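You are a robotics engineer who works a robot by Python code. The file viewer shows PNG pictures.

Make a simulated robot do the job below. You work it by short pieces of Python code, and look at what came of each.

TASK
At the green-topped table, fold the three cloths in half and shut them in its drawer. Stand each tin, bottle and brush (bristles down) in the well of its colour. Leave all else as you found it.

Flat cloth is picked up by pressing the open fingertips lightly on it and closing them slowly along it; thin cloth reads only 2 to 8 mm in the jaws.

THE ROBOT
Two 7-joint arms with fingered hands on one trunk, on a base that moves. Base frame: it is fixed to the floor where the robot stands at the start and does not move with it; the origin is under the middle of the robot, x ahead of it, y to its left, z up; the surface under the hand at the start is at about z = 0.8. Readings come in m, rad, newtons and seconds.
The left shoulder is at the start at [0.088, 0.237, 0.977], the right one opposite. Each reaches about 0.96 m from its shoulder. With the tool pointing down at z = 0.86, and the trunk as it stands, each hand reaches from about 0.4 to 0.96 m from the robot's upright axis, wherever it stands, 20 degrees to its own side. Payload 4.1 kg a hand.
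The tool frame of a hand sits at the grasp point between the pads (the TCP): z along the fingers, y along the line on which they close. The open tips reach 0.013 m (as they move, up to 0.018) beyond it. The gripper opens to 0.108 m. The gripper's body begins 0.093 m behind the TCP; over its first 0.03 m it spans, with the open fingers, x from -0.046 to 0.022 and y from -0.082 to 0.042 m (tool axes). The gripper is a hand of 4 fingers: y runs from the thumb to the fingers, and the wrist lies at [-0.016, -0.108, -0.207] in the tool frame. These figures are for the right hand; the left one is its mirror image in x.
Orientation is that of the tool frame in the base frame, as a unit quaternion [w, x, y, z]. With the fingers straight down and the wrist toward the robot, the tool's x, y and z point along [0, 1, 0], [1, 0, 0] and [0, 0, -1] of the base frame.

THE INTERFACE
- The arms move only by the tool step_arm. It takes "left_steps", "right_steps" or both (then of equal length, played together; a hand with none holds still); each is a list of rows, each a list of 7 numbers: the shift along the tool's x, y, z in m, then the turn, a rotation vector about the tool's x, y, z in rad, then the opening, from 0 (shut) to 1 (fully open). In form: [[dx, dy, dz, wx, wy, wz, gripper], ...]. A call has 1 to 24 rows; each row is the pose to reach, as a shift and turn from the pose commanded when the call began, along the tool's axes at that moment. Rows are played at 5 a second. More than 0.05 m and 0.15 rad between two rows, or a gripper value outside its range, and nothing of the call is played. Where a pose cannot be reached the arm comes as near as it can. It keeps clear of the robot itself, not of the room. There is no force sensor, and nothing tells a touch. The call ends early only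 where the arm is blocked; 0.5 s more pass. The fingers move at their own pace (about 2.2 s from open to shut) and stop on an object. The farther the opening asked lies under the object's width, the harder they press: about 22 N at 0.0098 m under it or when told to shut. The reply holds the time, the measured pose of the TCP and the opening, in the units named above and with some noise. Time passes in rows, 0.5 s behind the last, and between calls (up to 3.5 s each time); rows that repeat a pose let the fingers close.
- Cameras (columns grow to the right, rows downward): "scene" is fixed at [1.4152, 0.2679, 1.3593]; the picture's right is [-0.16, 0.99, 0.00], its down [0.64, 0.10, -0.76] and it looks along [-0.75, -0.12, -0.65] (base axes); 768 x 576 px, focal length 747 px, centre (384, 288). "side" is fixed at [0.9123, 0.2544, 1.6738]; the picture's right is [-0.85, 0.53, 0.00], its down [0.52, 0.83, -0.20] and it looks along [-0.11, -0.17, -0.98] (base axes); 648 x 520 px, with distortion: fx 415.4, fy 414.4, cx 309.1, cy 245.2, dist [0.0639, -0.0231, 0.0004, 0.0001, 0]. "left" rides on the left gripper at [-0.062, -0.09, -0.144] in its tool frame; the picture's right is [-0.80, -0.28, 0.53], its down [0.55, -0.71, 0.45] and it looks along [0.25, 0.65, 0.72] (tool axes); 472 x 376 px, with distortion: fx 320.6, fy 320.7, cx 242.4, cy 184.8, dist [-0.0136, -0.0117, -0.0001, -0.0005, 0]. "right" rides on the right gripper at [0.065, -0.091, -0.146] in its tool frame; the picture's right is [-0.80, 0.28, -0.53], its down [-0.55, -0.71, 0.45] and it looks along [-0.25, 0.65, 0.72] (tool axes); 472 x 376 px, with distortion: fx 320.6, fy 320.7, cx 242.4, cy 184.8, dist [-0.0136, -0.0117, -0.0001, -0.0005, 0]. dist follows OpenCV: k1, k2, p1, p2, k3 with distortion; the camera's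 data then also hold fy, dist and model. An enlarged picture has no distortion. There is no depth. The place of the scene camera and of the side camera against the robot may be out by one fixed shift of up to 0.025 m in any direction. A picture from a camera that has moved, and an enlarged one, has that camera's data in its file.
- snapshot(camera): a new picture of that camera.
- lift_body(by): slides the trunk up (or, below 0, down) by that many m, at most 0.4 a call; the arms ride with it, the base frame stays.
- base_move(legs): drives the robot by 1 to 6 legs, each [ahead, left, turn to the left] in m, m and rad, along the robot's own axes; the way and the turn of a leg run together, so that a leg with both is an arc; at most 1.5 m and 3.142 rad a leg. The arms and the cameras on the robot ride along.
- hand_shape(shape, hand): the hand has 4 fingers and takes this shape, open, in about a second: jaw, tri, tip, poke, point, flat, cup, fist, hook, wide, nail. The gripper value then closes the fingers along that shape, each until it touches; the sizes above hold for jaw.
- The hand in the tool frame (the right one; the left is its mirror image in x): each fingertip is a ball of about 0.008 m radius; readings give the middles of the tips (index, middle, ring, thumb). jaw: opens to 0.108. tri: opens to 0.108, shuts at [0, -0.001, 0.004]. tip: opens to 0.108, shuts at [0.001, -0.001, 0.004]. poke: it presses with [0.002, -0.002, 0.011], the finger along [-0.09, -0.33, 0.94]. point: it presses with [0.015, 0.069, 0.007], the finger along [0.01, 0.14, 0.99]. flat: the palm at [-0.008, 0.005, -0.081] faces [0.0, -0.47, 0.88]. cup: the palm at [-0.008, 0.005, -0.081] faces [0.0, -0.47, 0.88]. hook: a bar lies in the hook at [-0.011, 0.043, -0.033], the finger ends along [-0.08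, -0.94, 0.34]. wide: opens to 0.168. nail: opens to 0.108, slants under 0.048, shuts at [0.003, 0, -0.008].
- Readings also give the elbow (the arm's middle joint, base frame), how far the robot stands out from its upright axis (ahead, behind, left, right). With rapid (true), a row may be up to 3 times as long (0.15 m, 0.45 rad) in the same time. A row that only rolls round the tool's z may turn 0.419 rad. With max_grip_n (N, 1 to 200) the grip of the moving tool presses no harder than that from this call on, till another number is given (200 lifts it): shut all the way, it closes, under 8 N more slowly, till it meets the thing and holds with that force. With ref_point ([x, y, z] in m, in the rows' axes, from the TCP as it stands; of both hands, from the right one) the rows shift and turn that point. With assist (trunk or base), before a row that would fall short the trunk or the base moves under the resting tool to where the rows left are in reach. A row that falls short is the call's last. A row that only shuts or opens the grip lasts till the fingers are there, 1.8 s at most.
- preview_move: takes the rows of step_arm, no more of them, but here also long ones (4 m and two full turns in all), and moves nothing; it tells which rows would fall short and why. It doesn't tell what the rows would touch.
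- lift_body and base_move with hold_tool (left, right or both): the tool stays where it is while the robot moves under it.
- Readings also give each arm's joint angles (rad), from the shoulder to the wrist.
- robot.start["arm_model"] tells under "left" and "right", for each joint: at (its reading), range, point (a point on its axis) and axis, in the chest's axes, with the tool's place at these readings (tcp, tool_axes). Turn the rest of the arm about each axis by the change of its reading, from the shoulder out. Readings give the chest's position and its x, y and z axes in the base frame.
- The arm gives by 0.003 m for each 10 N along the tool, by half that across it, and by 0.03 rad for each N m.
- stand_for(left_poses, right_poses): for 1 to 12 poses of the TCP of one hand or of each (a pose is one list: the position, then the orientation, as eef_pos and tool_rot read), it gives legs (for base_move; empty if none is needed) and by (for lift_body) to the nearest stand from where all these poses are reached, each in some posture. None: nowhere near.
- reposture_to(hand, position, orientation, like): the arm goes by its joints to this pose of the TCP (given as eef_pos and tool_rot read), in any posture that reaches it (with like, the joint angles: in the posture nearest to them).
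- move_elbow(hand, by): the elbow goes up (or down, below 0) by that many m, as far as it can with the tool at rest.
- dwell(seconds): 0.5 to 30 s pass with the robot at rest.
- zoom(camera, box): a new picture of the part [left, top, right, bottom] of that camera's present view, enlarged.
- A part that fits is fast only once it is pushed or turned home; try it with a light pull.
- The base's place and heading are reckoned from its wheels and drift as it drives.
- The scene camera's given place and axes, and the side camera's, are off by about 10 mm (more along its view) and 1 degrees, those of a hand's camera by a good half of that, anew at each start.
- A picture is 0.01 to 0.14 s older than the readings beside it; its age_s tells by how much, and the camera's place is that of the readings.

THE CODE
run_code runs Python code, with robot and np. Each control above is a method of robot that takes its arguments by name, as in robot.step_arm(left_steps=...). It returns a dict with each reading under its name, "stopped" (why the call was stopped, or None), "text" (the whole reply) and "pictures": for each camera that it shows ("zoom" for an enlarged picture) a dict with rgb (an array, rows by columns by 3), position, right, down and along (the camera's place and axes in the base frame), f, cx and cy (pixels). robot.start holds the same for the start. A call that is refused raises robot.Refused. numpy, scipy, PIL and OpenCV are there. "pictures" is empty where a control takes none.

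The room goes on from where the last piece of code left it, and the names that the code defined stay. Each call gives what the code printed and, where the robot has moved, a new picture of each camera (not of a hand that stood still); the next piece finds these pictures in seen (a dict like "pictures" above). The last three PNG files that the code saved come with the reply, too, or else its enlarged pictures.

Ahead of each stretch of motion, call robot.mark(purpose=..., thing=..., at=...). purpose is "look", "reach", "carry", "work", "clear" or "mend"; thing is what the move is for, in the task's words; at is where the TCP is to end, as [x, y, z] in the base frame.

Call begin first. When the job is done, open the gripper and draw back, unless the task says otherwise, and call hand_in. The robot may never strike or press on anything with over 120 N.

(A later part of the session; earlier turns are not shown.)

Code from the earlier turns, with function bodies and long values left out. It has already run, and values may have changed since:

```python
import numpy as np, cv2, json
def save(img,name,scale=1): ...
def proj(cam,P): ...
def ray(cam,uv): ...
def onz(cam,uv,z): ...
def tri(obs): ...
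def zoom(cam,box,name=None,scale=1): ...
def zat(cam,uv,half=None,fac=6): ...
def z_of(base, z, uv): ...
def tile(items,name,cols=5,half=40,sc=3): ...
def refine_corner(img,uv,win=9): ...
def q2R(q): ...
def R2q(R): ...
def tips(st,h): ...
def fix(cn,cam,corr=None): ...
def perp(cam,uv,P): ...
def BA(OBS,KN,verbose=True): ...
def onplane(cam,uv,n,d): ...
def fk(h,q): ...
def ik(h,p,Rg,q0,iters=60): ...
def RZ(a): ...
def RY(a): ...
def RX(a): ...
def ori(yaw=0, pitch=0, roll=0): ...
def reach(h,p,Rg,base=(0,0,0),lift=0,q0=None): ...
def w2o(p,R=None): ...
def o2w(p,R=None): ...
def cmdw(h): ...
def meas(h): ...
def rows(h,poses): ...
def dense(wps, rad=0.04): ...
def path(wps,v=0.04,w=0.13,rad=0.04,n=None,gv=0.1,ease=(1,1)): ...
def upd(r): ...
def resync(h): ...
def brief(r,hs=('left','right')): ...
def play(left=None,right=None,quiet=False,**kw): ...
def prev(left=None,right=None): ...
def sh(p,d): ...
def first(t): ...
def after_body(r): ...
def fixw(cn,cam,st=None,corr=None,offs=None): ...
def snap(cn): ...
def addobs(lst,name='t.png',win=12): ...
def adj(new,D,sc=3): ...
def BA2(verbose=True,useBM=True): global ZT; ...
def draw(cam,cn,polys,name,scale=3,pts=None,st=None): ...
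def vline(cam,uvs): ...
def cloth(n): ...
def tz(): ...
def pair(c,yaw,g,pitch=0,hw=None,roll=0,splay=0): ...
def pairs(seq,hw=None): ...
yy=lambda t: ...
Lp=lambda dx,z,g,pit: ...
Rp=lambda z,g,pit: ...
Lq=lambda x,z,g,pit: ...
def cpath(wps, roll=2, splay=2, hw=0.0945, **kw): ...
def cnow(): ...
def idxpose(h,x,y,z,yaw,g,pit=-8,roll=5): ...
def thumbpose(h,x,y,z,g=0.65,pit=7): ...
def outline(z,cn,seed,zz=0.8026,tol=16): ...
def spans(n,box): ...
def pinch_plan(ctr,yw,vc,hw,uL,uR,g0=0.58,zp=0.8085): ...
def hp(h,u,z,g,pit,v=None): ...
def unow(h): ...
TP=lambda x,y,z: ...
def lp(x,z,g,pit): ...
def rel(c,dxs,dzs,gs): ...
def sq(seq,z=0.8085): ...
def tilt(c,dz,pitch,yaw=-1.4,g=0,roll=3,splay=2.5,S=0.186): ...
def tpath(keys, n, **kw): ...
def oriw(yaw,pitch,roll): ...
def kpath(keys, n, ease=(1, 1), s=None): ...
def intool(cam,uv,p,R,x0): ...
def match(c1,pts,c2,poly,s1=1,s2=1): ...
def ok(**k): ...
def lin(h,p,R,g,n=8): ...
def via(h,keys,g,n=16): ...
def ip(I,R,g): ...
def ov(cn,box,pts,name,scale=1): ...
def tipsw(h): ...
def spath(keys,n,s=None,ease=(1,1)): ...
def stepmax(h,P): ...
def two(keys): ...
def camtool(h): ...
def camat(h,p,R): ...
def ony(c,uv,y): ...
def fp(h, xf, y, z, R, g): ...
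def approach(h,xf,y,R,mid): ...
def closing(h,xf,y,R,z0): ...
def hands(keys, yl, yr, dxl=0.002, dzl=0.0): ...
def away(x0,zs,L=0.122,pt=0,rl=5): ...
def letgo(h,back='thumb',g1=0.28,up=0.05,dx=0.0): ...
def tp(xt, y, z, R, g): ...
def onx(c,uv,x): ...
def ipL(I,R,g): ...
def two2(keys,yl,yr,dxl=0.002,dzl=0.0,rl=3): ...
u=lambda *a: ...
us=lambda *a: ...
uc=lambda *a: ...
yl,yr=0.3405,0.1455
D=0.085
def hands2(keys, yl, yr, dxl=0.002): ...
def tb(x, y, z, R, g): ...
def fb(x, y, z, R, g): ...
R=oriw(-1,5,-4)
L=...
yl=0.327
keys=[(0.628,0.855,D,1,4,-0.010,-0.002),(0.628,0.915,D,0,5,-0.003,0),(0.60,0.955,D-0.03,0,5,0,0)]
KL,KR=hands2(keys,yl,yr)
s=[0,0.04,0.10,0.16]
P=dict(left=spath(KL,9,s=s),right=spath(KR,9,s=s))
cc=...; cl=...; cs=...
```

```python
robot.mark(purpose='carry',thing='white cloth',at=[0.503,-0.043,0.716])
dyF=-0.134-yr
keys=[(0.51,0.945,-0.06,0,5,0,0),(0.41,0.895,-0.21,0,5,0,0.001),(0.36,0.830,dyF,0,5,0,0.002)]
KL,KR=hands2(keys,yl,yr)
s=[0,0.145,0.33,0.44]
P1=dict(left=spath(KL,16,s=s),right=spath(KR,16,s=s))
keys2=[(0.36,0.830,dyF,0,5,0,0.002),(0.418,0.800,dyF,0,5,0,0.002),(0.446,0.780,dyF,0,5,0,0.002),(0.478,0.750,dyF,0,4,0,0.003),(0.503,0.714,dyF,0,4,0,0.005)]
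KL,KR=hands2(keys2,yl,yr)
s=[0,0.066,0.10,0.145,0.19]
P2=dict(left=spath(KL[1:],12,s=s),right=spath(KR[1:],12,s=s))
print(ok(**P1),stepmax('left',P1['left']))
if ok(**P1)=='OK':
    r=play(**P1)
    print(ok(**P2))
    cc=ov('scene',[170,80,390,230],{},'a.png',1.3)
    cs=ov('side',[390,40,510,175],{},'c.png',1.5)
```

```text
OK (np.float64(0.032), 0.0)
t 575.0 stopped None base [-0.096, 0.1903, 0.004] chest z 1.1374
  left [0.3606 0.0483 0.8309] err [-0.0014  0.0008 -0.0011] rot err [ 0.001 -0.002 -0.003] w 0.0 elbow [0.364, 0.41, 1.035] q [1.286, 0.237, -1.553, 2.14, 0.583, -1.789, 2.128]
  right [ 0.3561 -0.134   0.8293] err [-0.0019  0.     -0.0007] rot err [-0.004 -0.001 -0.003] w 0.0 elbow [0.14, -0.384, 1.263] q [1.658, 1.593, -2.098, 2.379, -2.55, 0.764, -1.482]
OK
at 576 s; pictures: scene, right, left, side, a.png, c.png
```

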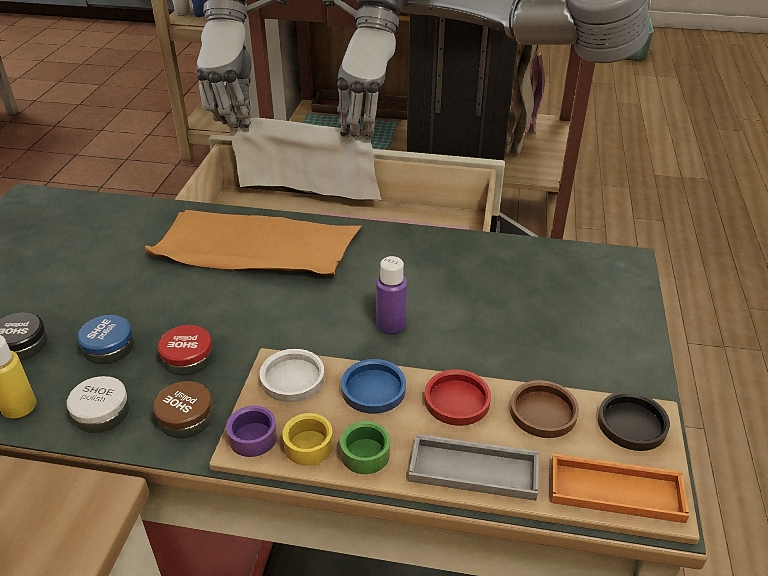

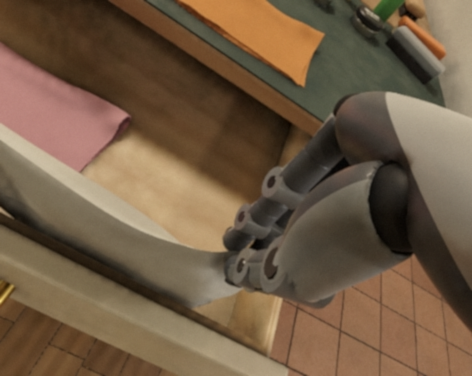

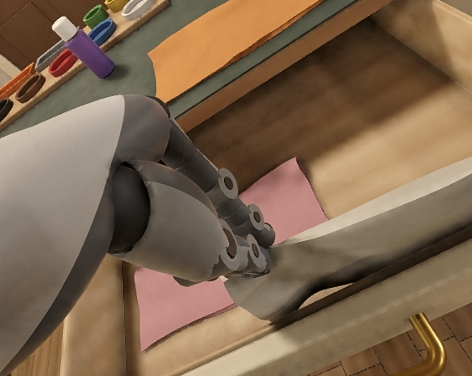

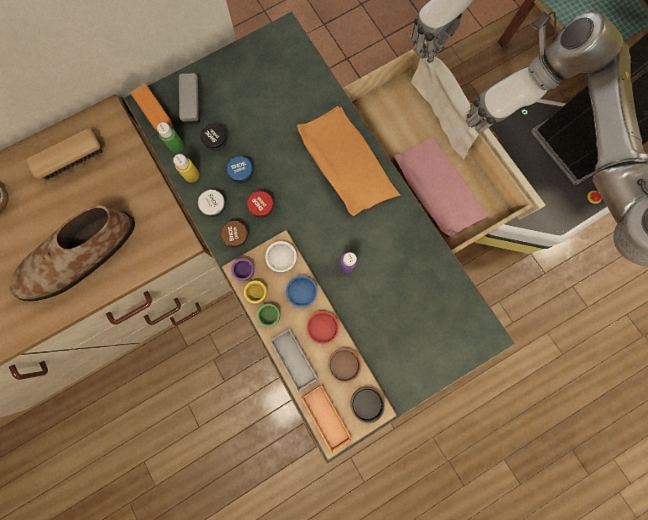

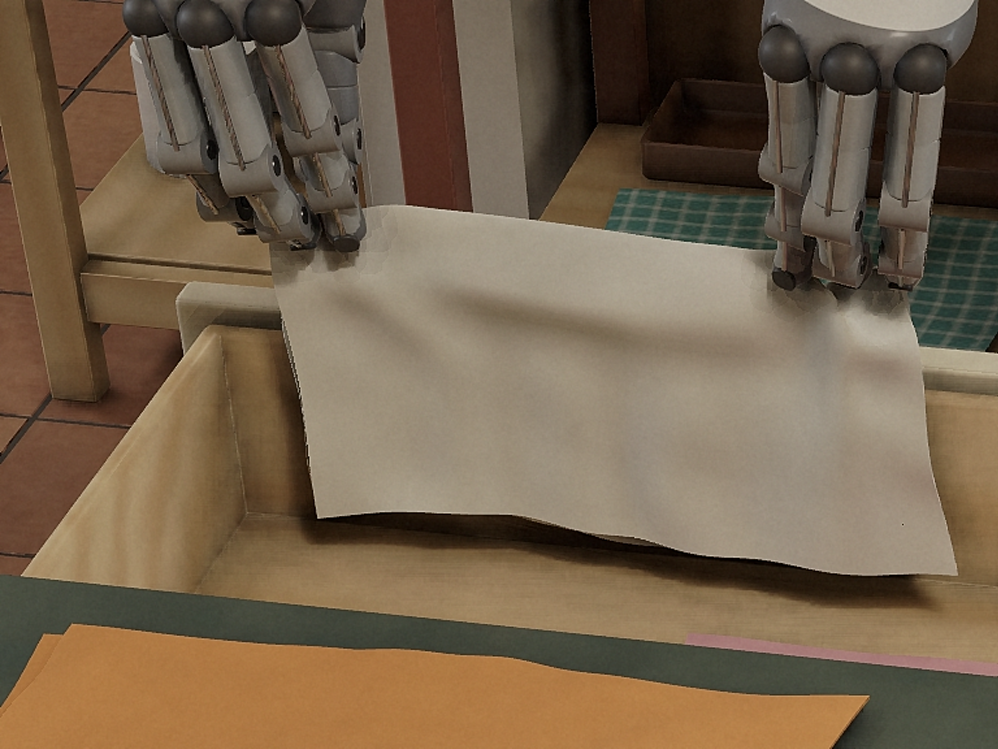

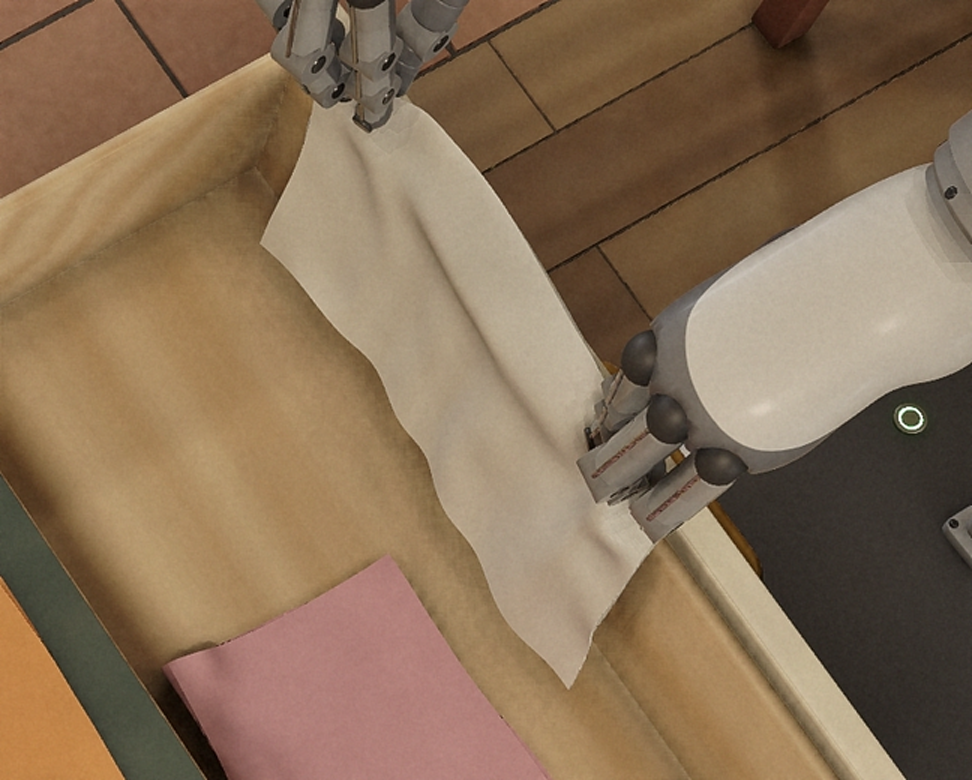

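```python
r=play(**P2)
cs=ov('side',[360,70,490,205],{},'a.png',1.5)
```

```text
t 582.6 stopped None base [-0.096, 0.1903, 0.004] chest z 1.1388
  left [0.5044 0.0483 0.718 ] err [-0.0006  0.0008 -0.001 ] rot err [-0.002 -0.005 -0.003] w 0.0 elbow [0.354, 0.414, 1.008] q [1.22, 0.227, -1.655, 1.604, 0.494, -1.314, 1.916]
  right [ 0.4999 -0.1345  0.7139] err [-0.0011 -0.0005 -0.0001] rot err [ 0.001  0.    -0.002] w 0.0 elbow [0.268, -0.319, 1.19] q [1.429, 1.182, -2.023, 1.815, -2.601, 0.56, -1.405]
at 583 s; pictures: scene, right, left, side, a.png
```

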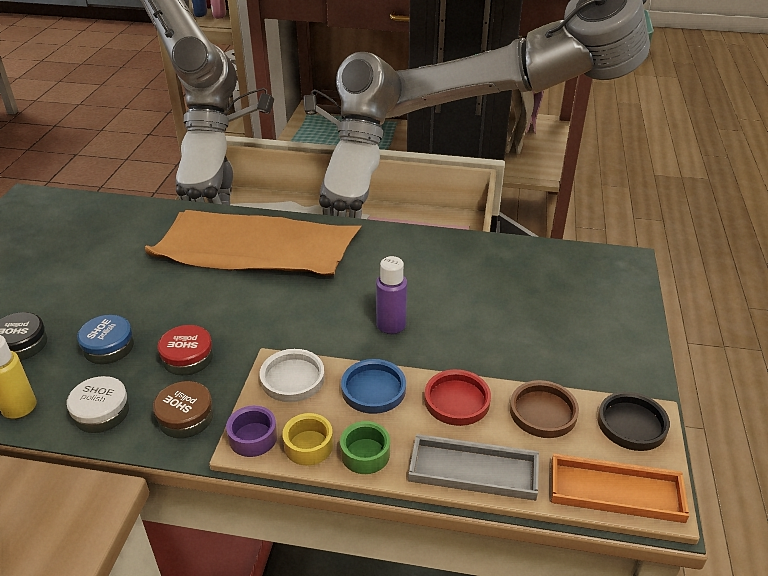

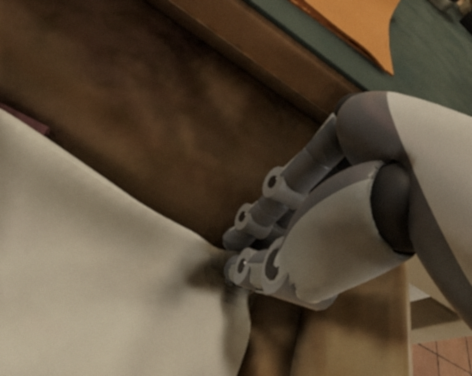

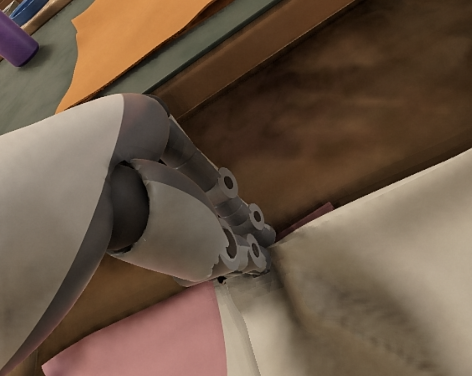

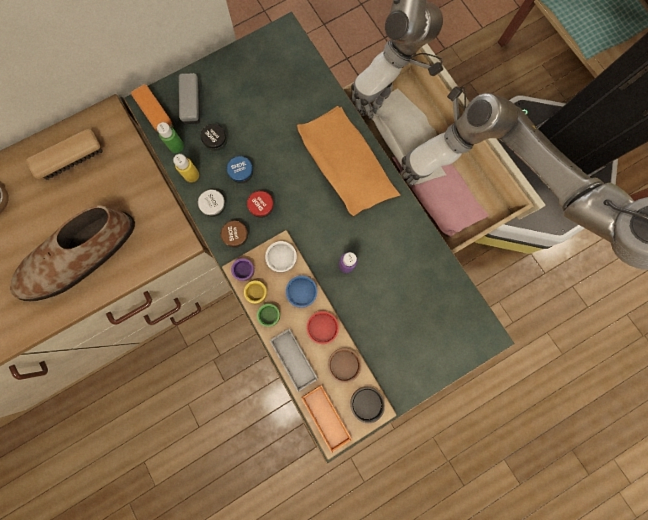

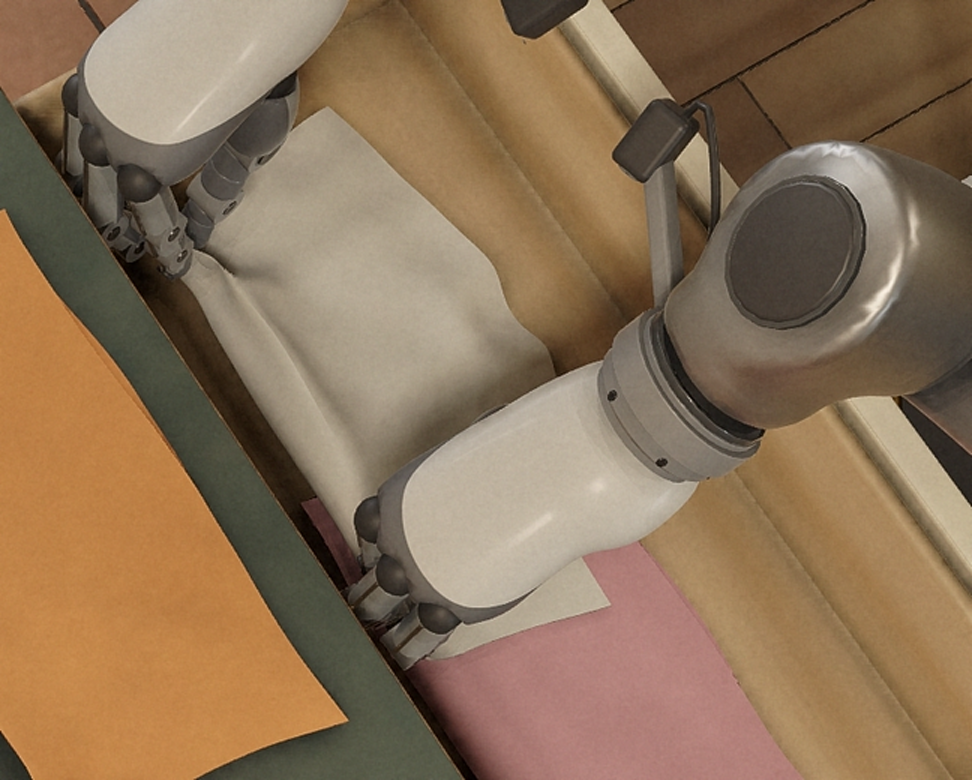

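```python
robot.mark(purpose='clear',thing='white cloth',at=[0.51,-0.04,0.85])
P={}
for h in ('left','right'):
    p,R,_=cmdw(h)
    L=[(p-R[:,1]*0.054*g*0.3+[dx,0,z],R,g) for g,z,dx in ((0.08,0,0),(0.16,0.001,0),(0.23,0.004,0.001),(0.27,0.013,0.002),(0.27,0.03,0.0),(0.27,0.06,-0.005),(0.27,0.095,-0.005),(0.26,0.125,0.0),(0.24,0.142,0.015))]
    P[h]=L
print(ok(**P))
if ok(**P)=='OK':
    r=play(**P)
    cs=ov('side',[360,70,490,205],{},'a.png',1.5)
    cl=ov('left',[170,150,472,376],{},'b.png',1.3)
    cr=ov('right',[0,150,300,376],{},'c.png',1.3)
```

```text
OK
t 585.7 stopped None base [-0.096, 0.1903, 0.004] chest z 1.1374
  left [0.5154 0.0483 0.8609] err [-0.0007  0.0007 -0.0001] rot err [-0.002 -0.005 -0.003] w 0.0266 elbow [0.378, 0.427, 1.092] q [1.407, 0.323, -1.477, 1.792, 0.716, -1.471, 1.847]
  right [ 0.5104 -0.1349  0.8561] err [-0.0017 -0.001   0.0001] rot err [ 0.001  0.    -0.002] w 0.025 elbow [0.222, -0.328, 1.29] q [1.812, 1.337, -2.182, 1.892, -2.117, 0.525, -1.792]
at 586 s; pictures: scene, right, left, side, a.png, b.png, c.png
```

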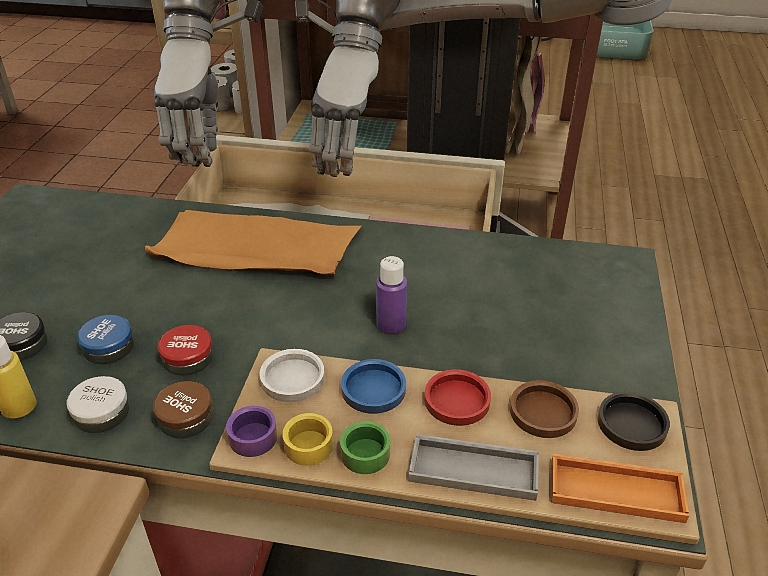

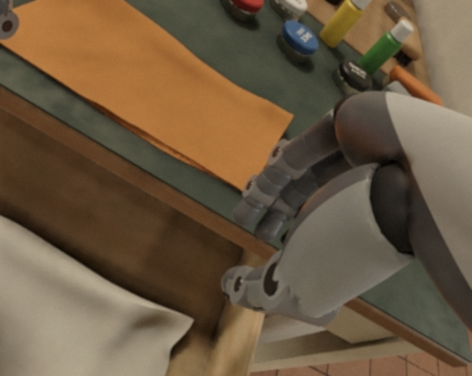

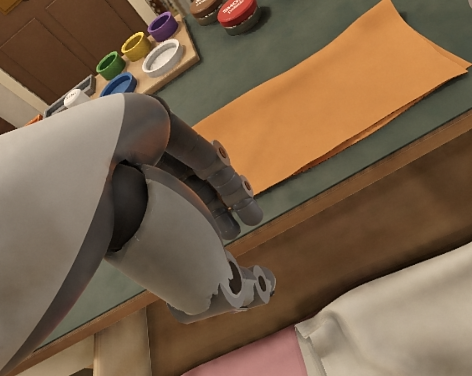

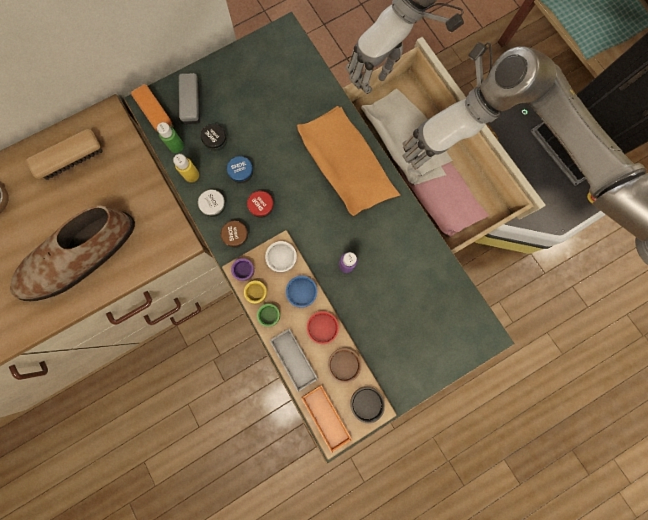

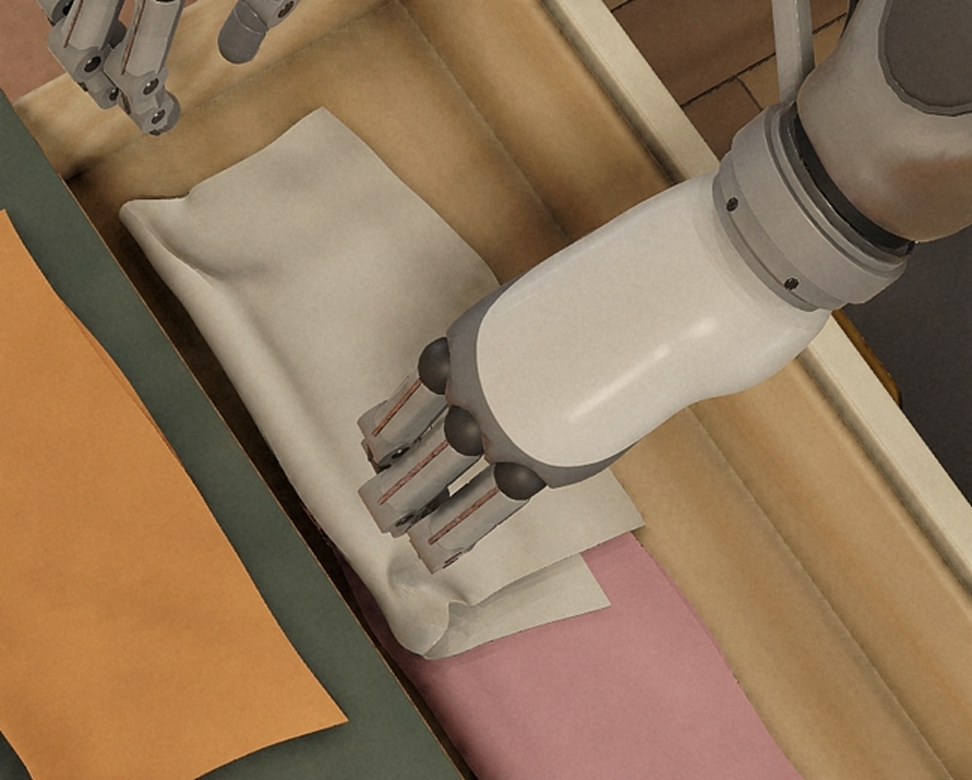

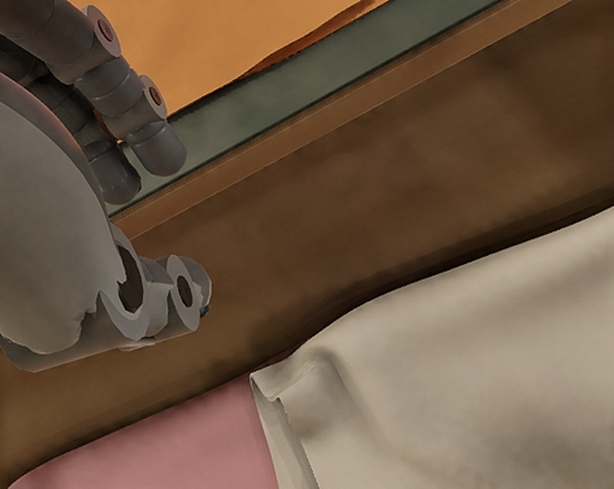

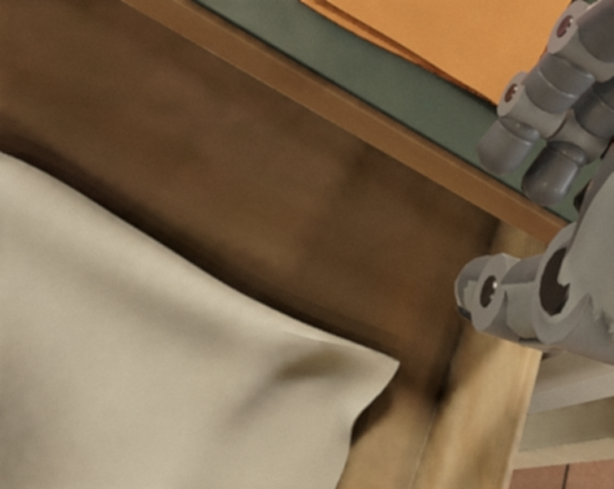

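```python
for n,q,z in (('topL',(644,526),0.697),('underL',(610,604),0.694),('topR',(323,107),0.69),('foldR',(120,210),0.697),('foldL',(425,657),0.70),('foldM',(265,440),0.70)):
    print(n,onz(cs,us(*q),z))
cs=ov('side',[285,95,415,225],{},'a.png',1.5)
cc=ov('scene',[135,190,375,290],{},'b.png',1.3)
cl=ov('left',[230,0,472,210],{},'c.png',1.5)
```

```text
topL [[0.3924 0.0834 0.697 ]]
underL [[0.4245 0.1043 0.694 ]]
topR [[ 0.3935 -0.1606  0.69  ]]
foldR [[ 0.5031 -0.1639  0.697 ]]
foldL [[0.5088 0.0826 0.7   ]]
foldM [[ 0.5111 -0.0368  0.7   ]]
at 586 s; pictures: a.png, b.png, c.png
```

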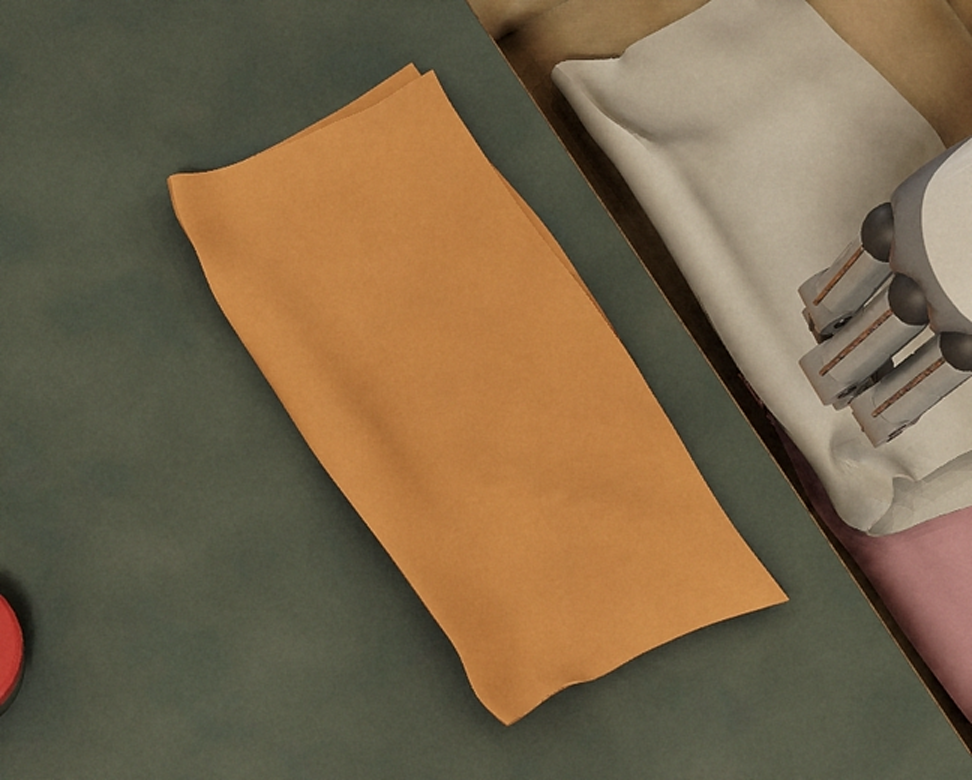

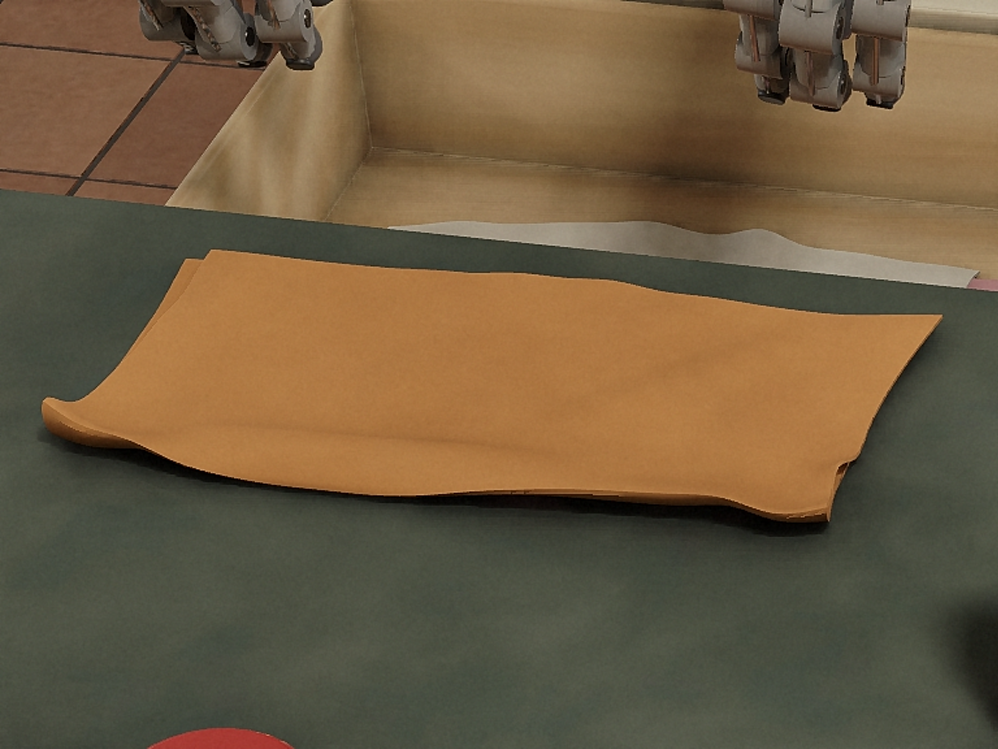

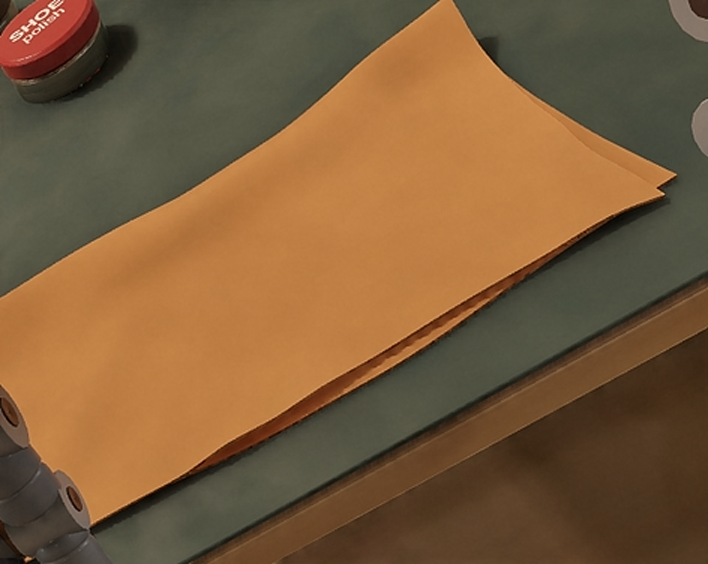

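```python
cs=ov('side',[390,140,460,200],{},'a.png',1.5)
cl=ov('left',[260,270,420,376],{},'b.png',1.5)
cr=ov('right',[0,190,220,376],{},'c.png',1.5)
```

```text
at 586 s; pictures: a.png, b.png, c.png
```

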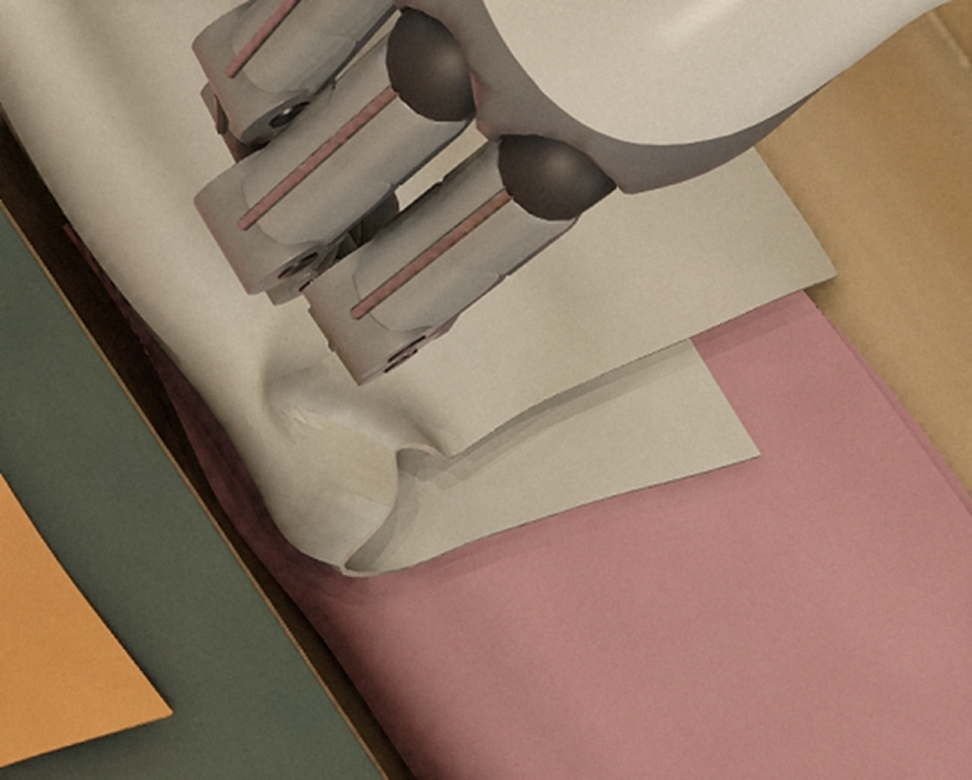

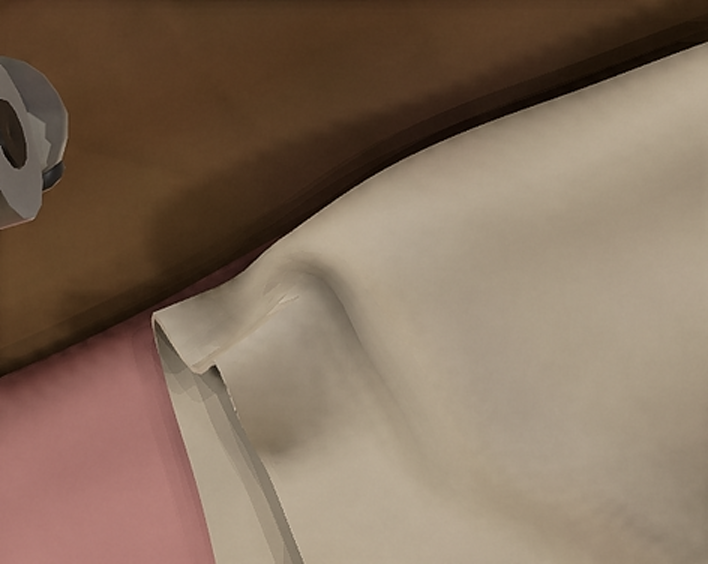

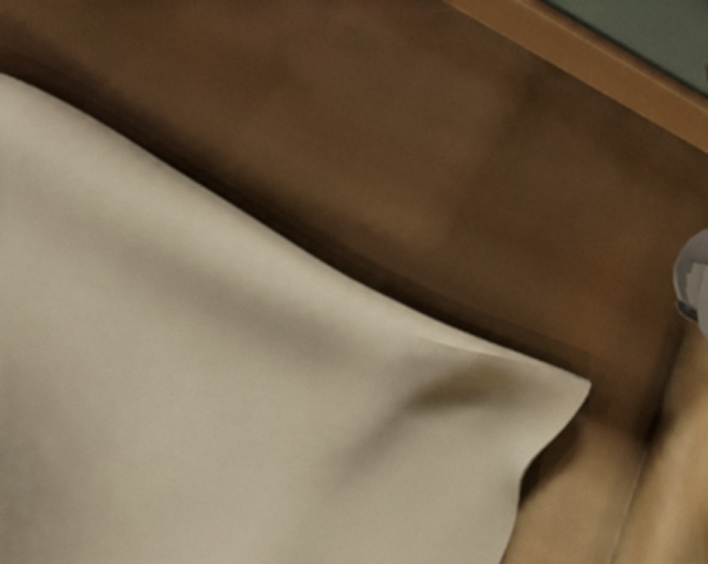

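```python
print('tip',tri([(cs,us(343,570)),(cl,us(153,316))]))
print('kink',tri([(cs,us(398,452)),(cl,us(200,373))]))
print('kink2',tri([(cs,us(445,457)),(cl,us(217,366))]))
print('dimple',tri([(cs,us(262,385)),(cl,us(295,258))]))
print('far contour'); match(cl,[(200,294),(240,272),(290,232),(370,178),(450,136),(600,82)],cs,[(-60,0),(0,110),(70,225),(140,325),(200,400),(245,465),(280,530),(343,572)],1.5,1.5)
print('under edge'); match(cl,[(170,395),(185,450),(215,560)],cs,[(380,575),(450,552),(560,512),(650,485),(760,456)],1.5,1.5)
print('top edge'); match(cl,[(240,420),(270,480),(300,560)],cs,[(450,457),(540,403),(620,370),(700,338)],1.5,1.5)
```

```text
tip (array([0.5092, 0.0819, 0.7003]), [0.0004663291240084004, 0.00046632912400853383])
kink (array([0.492 , 0.0719, 0.7151]), [0.001201272035131337, 0.0012012720351314372])
kink2 (array([0.4887, 0.0728, 0.7162]), [0.004562671995810475, 0.004562671995810478])
dimple (array([0.5046, 0.0454, 0.7099]), [0.0004277552719474373, 0.0004277552719474819])
far contour
(200, 294) [0.5109 0.071  0.694 ] 0.0002
(240, 272) [0.5112 0.0608 0.694 ] 0.0002
(290, 232) [0.5124 0.0457 0.6997] 0.0002
(370, 178) [0.5142 0.0247 0.7019] 0.0
(450, 136) [0.5144 0.0055 0.702 ] 0.0001
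(600, 82) [ 0.5115 -0.0269  0.6989] 0.0001
under edge
(170, 395) [0.4954 0.0867 0.6922] 0.0
(185, 450) [0.485  0.0887 0.69  ] 0.0002
(215, 560) [0.4647 0.0921 0.6873] 0.0002
top edge
(240, 420) [0.4815 0.0734 0.7046] 0.0044
(270, 480) [0.4726 0.0732 0.6932] 0.0
(300, 560) [0.4575 0.0736 0.6951] 0.0001
at 586 s; pictures: none, as the robot has not moved
```

```python
robot.mark(purpose='mend',thing='white cloth',at=[0.49,0.058,0.713])
R=oriw(-1,4,-3)
p0,R0,g0=cmdw('left')
K=[(p0,R0,g0),((0.497,0.053,0.80),R,0.23),((0.490,0.058,0.745),R,0.22),((0.489,0.058,0.7125),R,0.22)]
L=spath(K,8,s=[0,1.2,2.3,3.2])
print(ok(left=L))
r=play(left=L)
print(tipsw('left'))
cl=ov('left',[170,130,400,350],{},'b.png',1.5)
```

```text
OK
t 587.7 stopped None base [-0.096, 0.1903, 0.004] chest z 1.1379
  left [0.4884 0.0581 0.7117] err [-0.0006  0.0001 -0.0008] rot err [ 0.004  0.001 -0.005] w 0.0246 elbow [0.352, 0.419, 1.003] q [1.21, 0.236, -1.71, 1.667, 0.408, -1.379, 1.984]
[[0.5089 0.0493 0.7095]
 [0.5091 0.0684 0.7086]
 [0.5091 0.0862 0.7115]
 [0.469  0.0593 0.7074]]
at 588 s; pictures: scene, left, side, b.png
```

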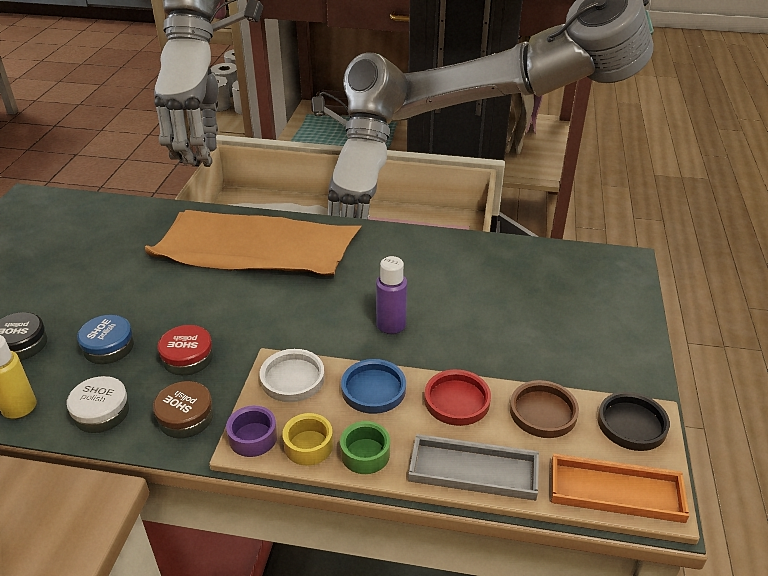

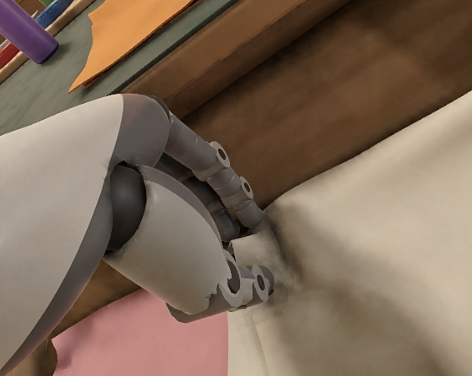

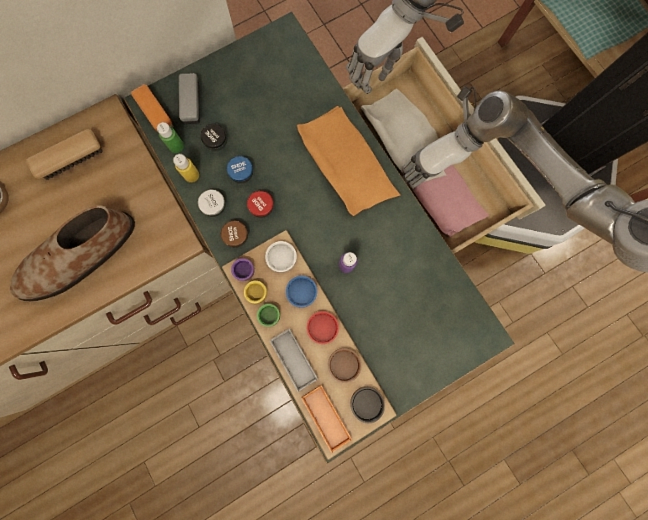

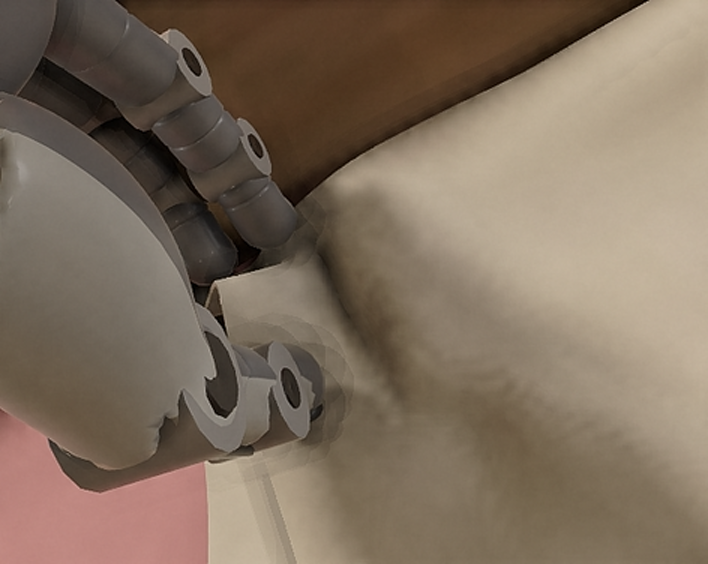

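```python
robot.mark(purpose='mend',thing='white cloth',at=[0.527,0.061,0.716])
L=[(np.array([x,0.058,0.7125]),R,g) for x,g in ((0.4895,0.17),(0.490,0.12),(0.491,0.07),(0.492,0.03),(0.492,0),(0.492,0))]
L+=[(np.array([x,y,z]),oriw(-1,pt,-3),0) for x,y,z,pt in ((0.497,0.0585,0.715,9),(0.507,0.0595,0.717,15),(0.518,0.0605,0.717,21),(0.527,0.061,0.716,24))]
print(ok(left=L))
r=play(left=L)
print(tipsw('left'))
cl=ov('left',[100,130,472,376],{},'b.png',1.5)
cs=ov('side',[360,70,490,205],{},'a.png',1.5)
```

```text
OK
t 591.1 stopped None base [-0.096, 0.1903, 0.004] chest z 1.1385
  left [0.5266 0.0615 0.7158] err [-0.0004  0.0005 -0.0002] rot err [-0.001 -0.003 -0.003] w 0.0 elbow [0.344, 0.409, 0.987] q [1.182, 0.195, -1.847, 1.559, 0.045, -1.447, 2.142]
[[0.5278 0.0527 0.7122]
 [0.5334 0.0702 0.7115]
 [0.5276 0.0887 0.7145]
 [0.5202 0.061  0.7084]]
at 591 s; pictures: scene, left, side, b.png, a.png
```

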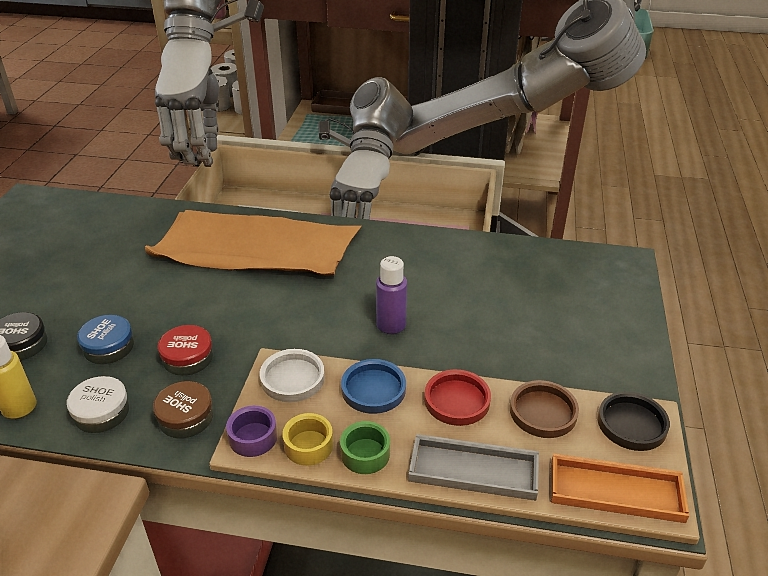

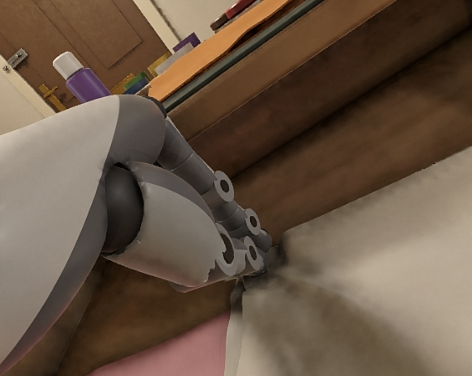

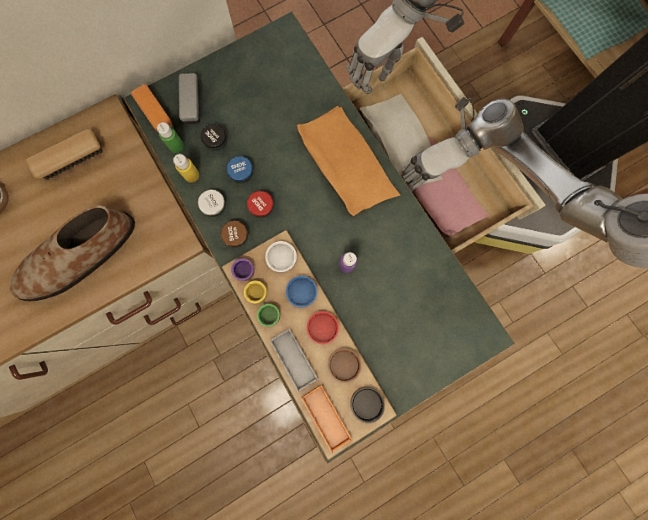

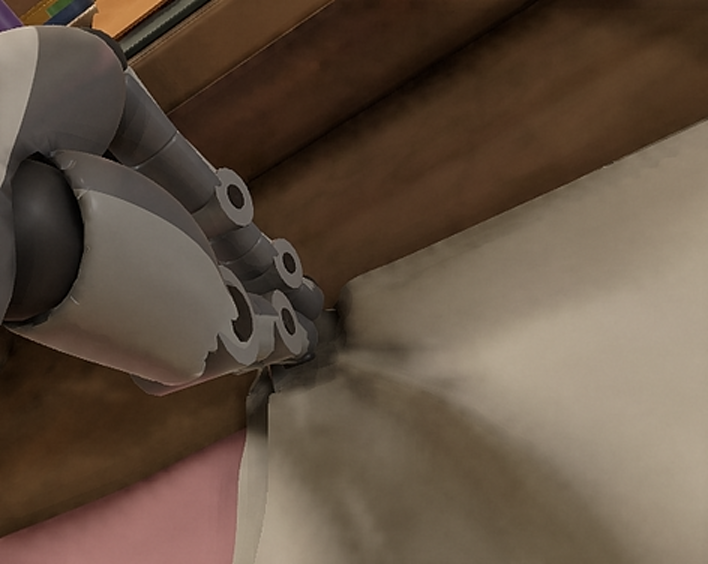

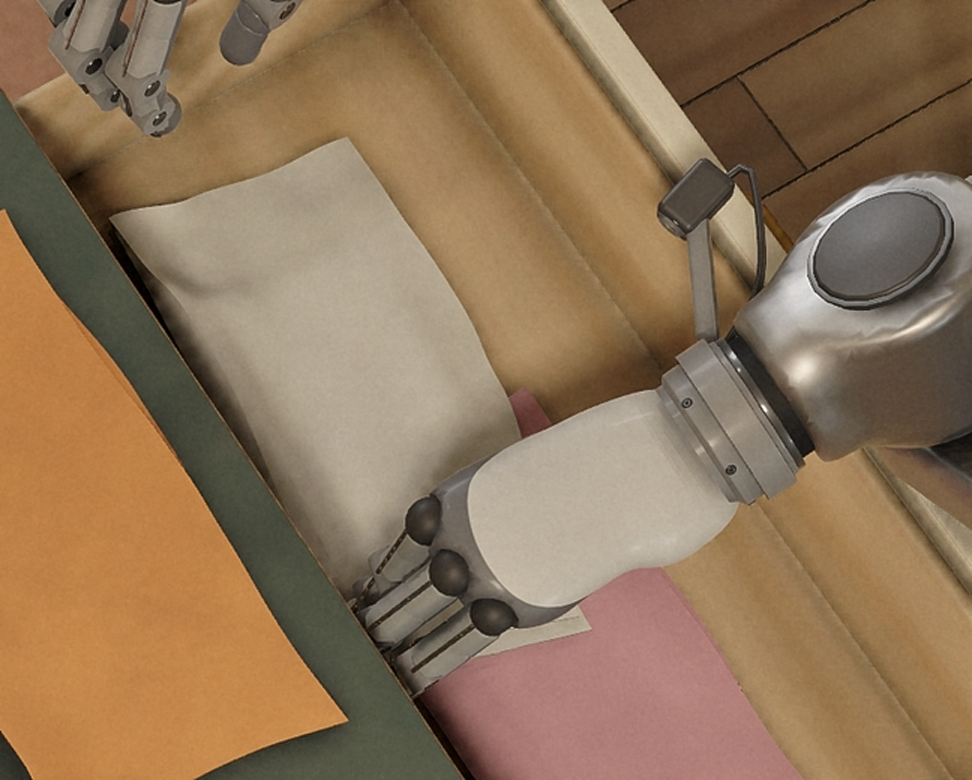

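```python
robot.mark(purpose='clear',thing='white cloth',at=[0.53,0.07,0.865])
L=[(np.array([x,y,z]),oriw(-1,pt,-3),g) for x,y,z,pt,g in ((0.526,0.061,0.717,23,0.07),(0.524,0.061,0.720,22,0.14),(0.522,0.061,0.727,20,0.19),(0.515,0.061,0.742,16,0.20),(0.505,0.062,0.768,11,0.20),(0.503,0.064,0.80,7,0.20),(0.507,0.067,0.833,4,0.20),(0.525,0.07,0.86,3,0.20))]
print(ok(left=L))
r=play(left=L)
cs=ov('side',[360,70,490,205],{},'a.png',1.5)
cl=ov('left',[170,200,472,376],{},'b.png',1.5)
co=ov('side',[285,95,415,225],{},'c.png',1.5)
```

```text
OK
t 593.3 stopped None base [-0.096, 0.1903, 0.004] chest z 1.1375
  left [0.5244 0.0706 0.8602] err [-0.0006  0.0006  0.0002] rot err [ 0.005 -0.003 -0.004] w 0.0224 elbow [0.378, 0.443, 1.092] q [1.398, 0.367, -1.503, 1.829, 0.658, -1.482, 1.847]
at 593 s; pictures: scene, left, side, a.png, b.png, c.png
```

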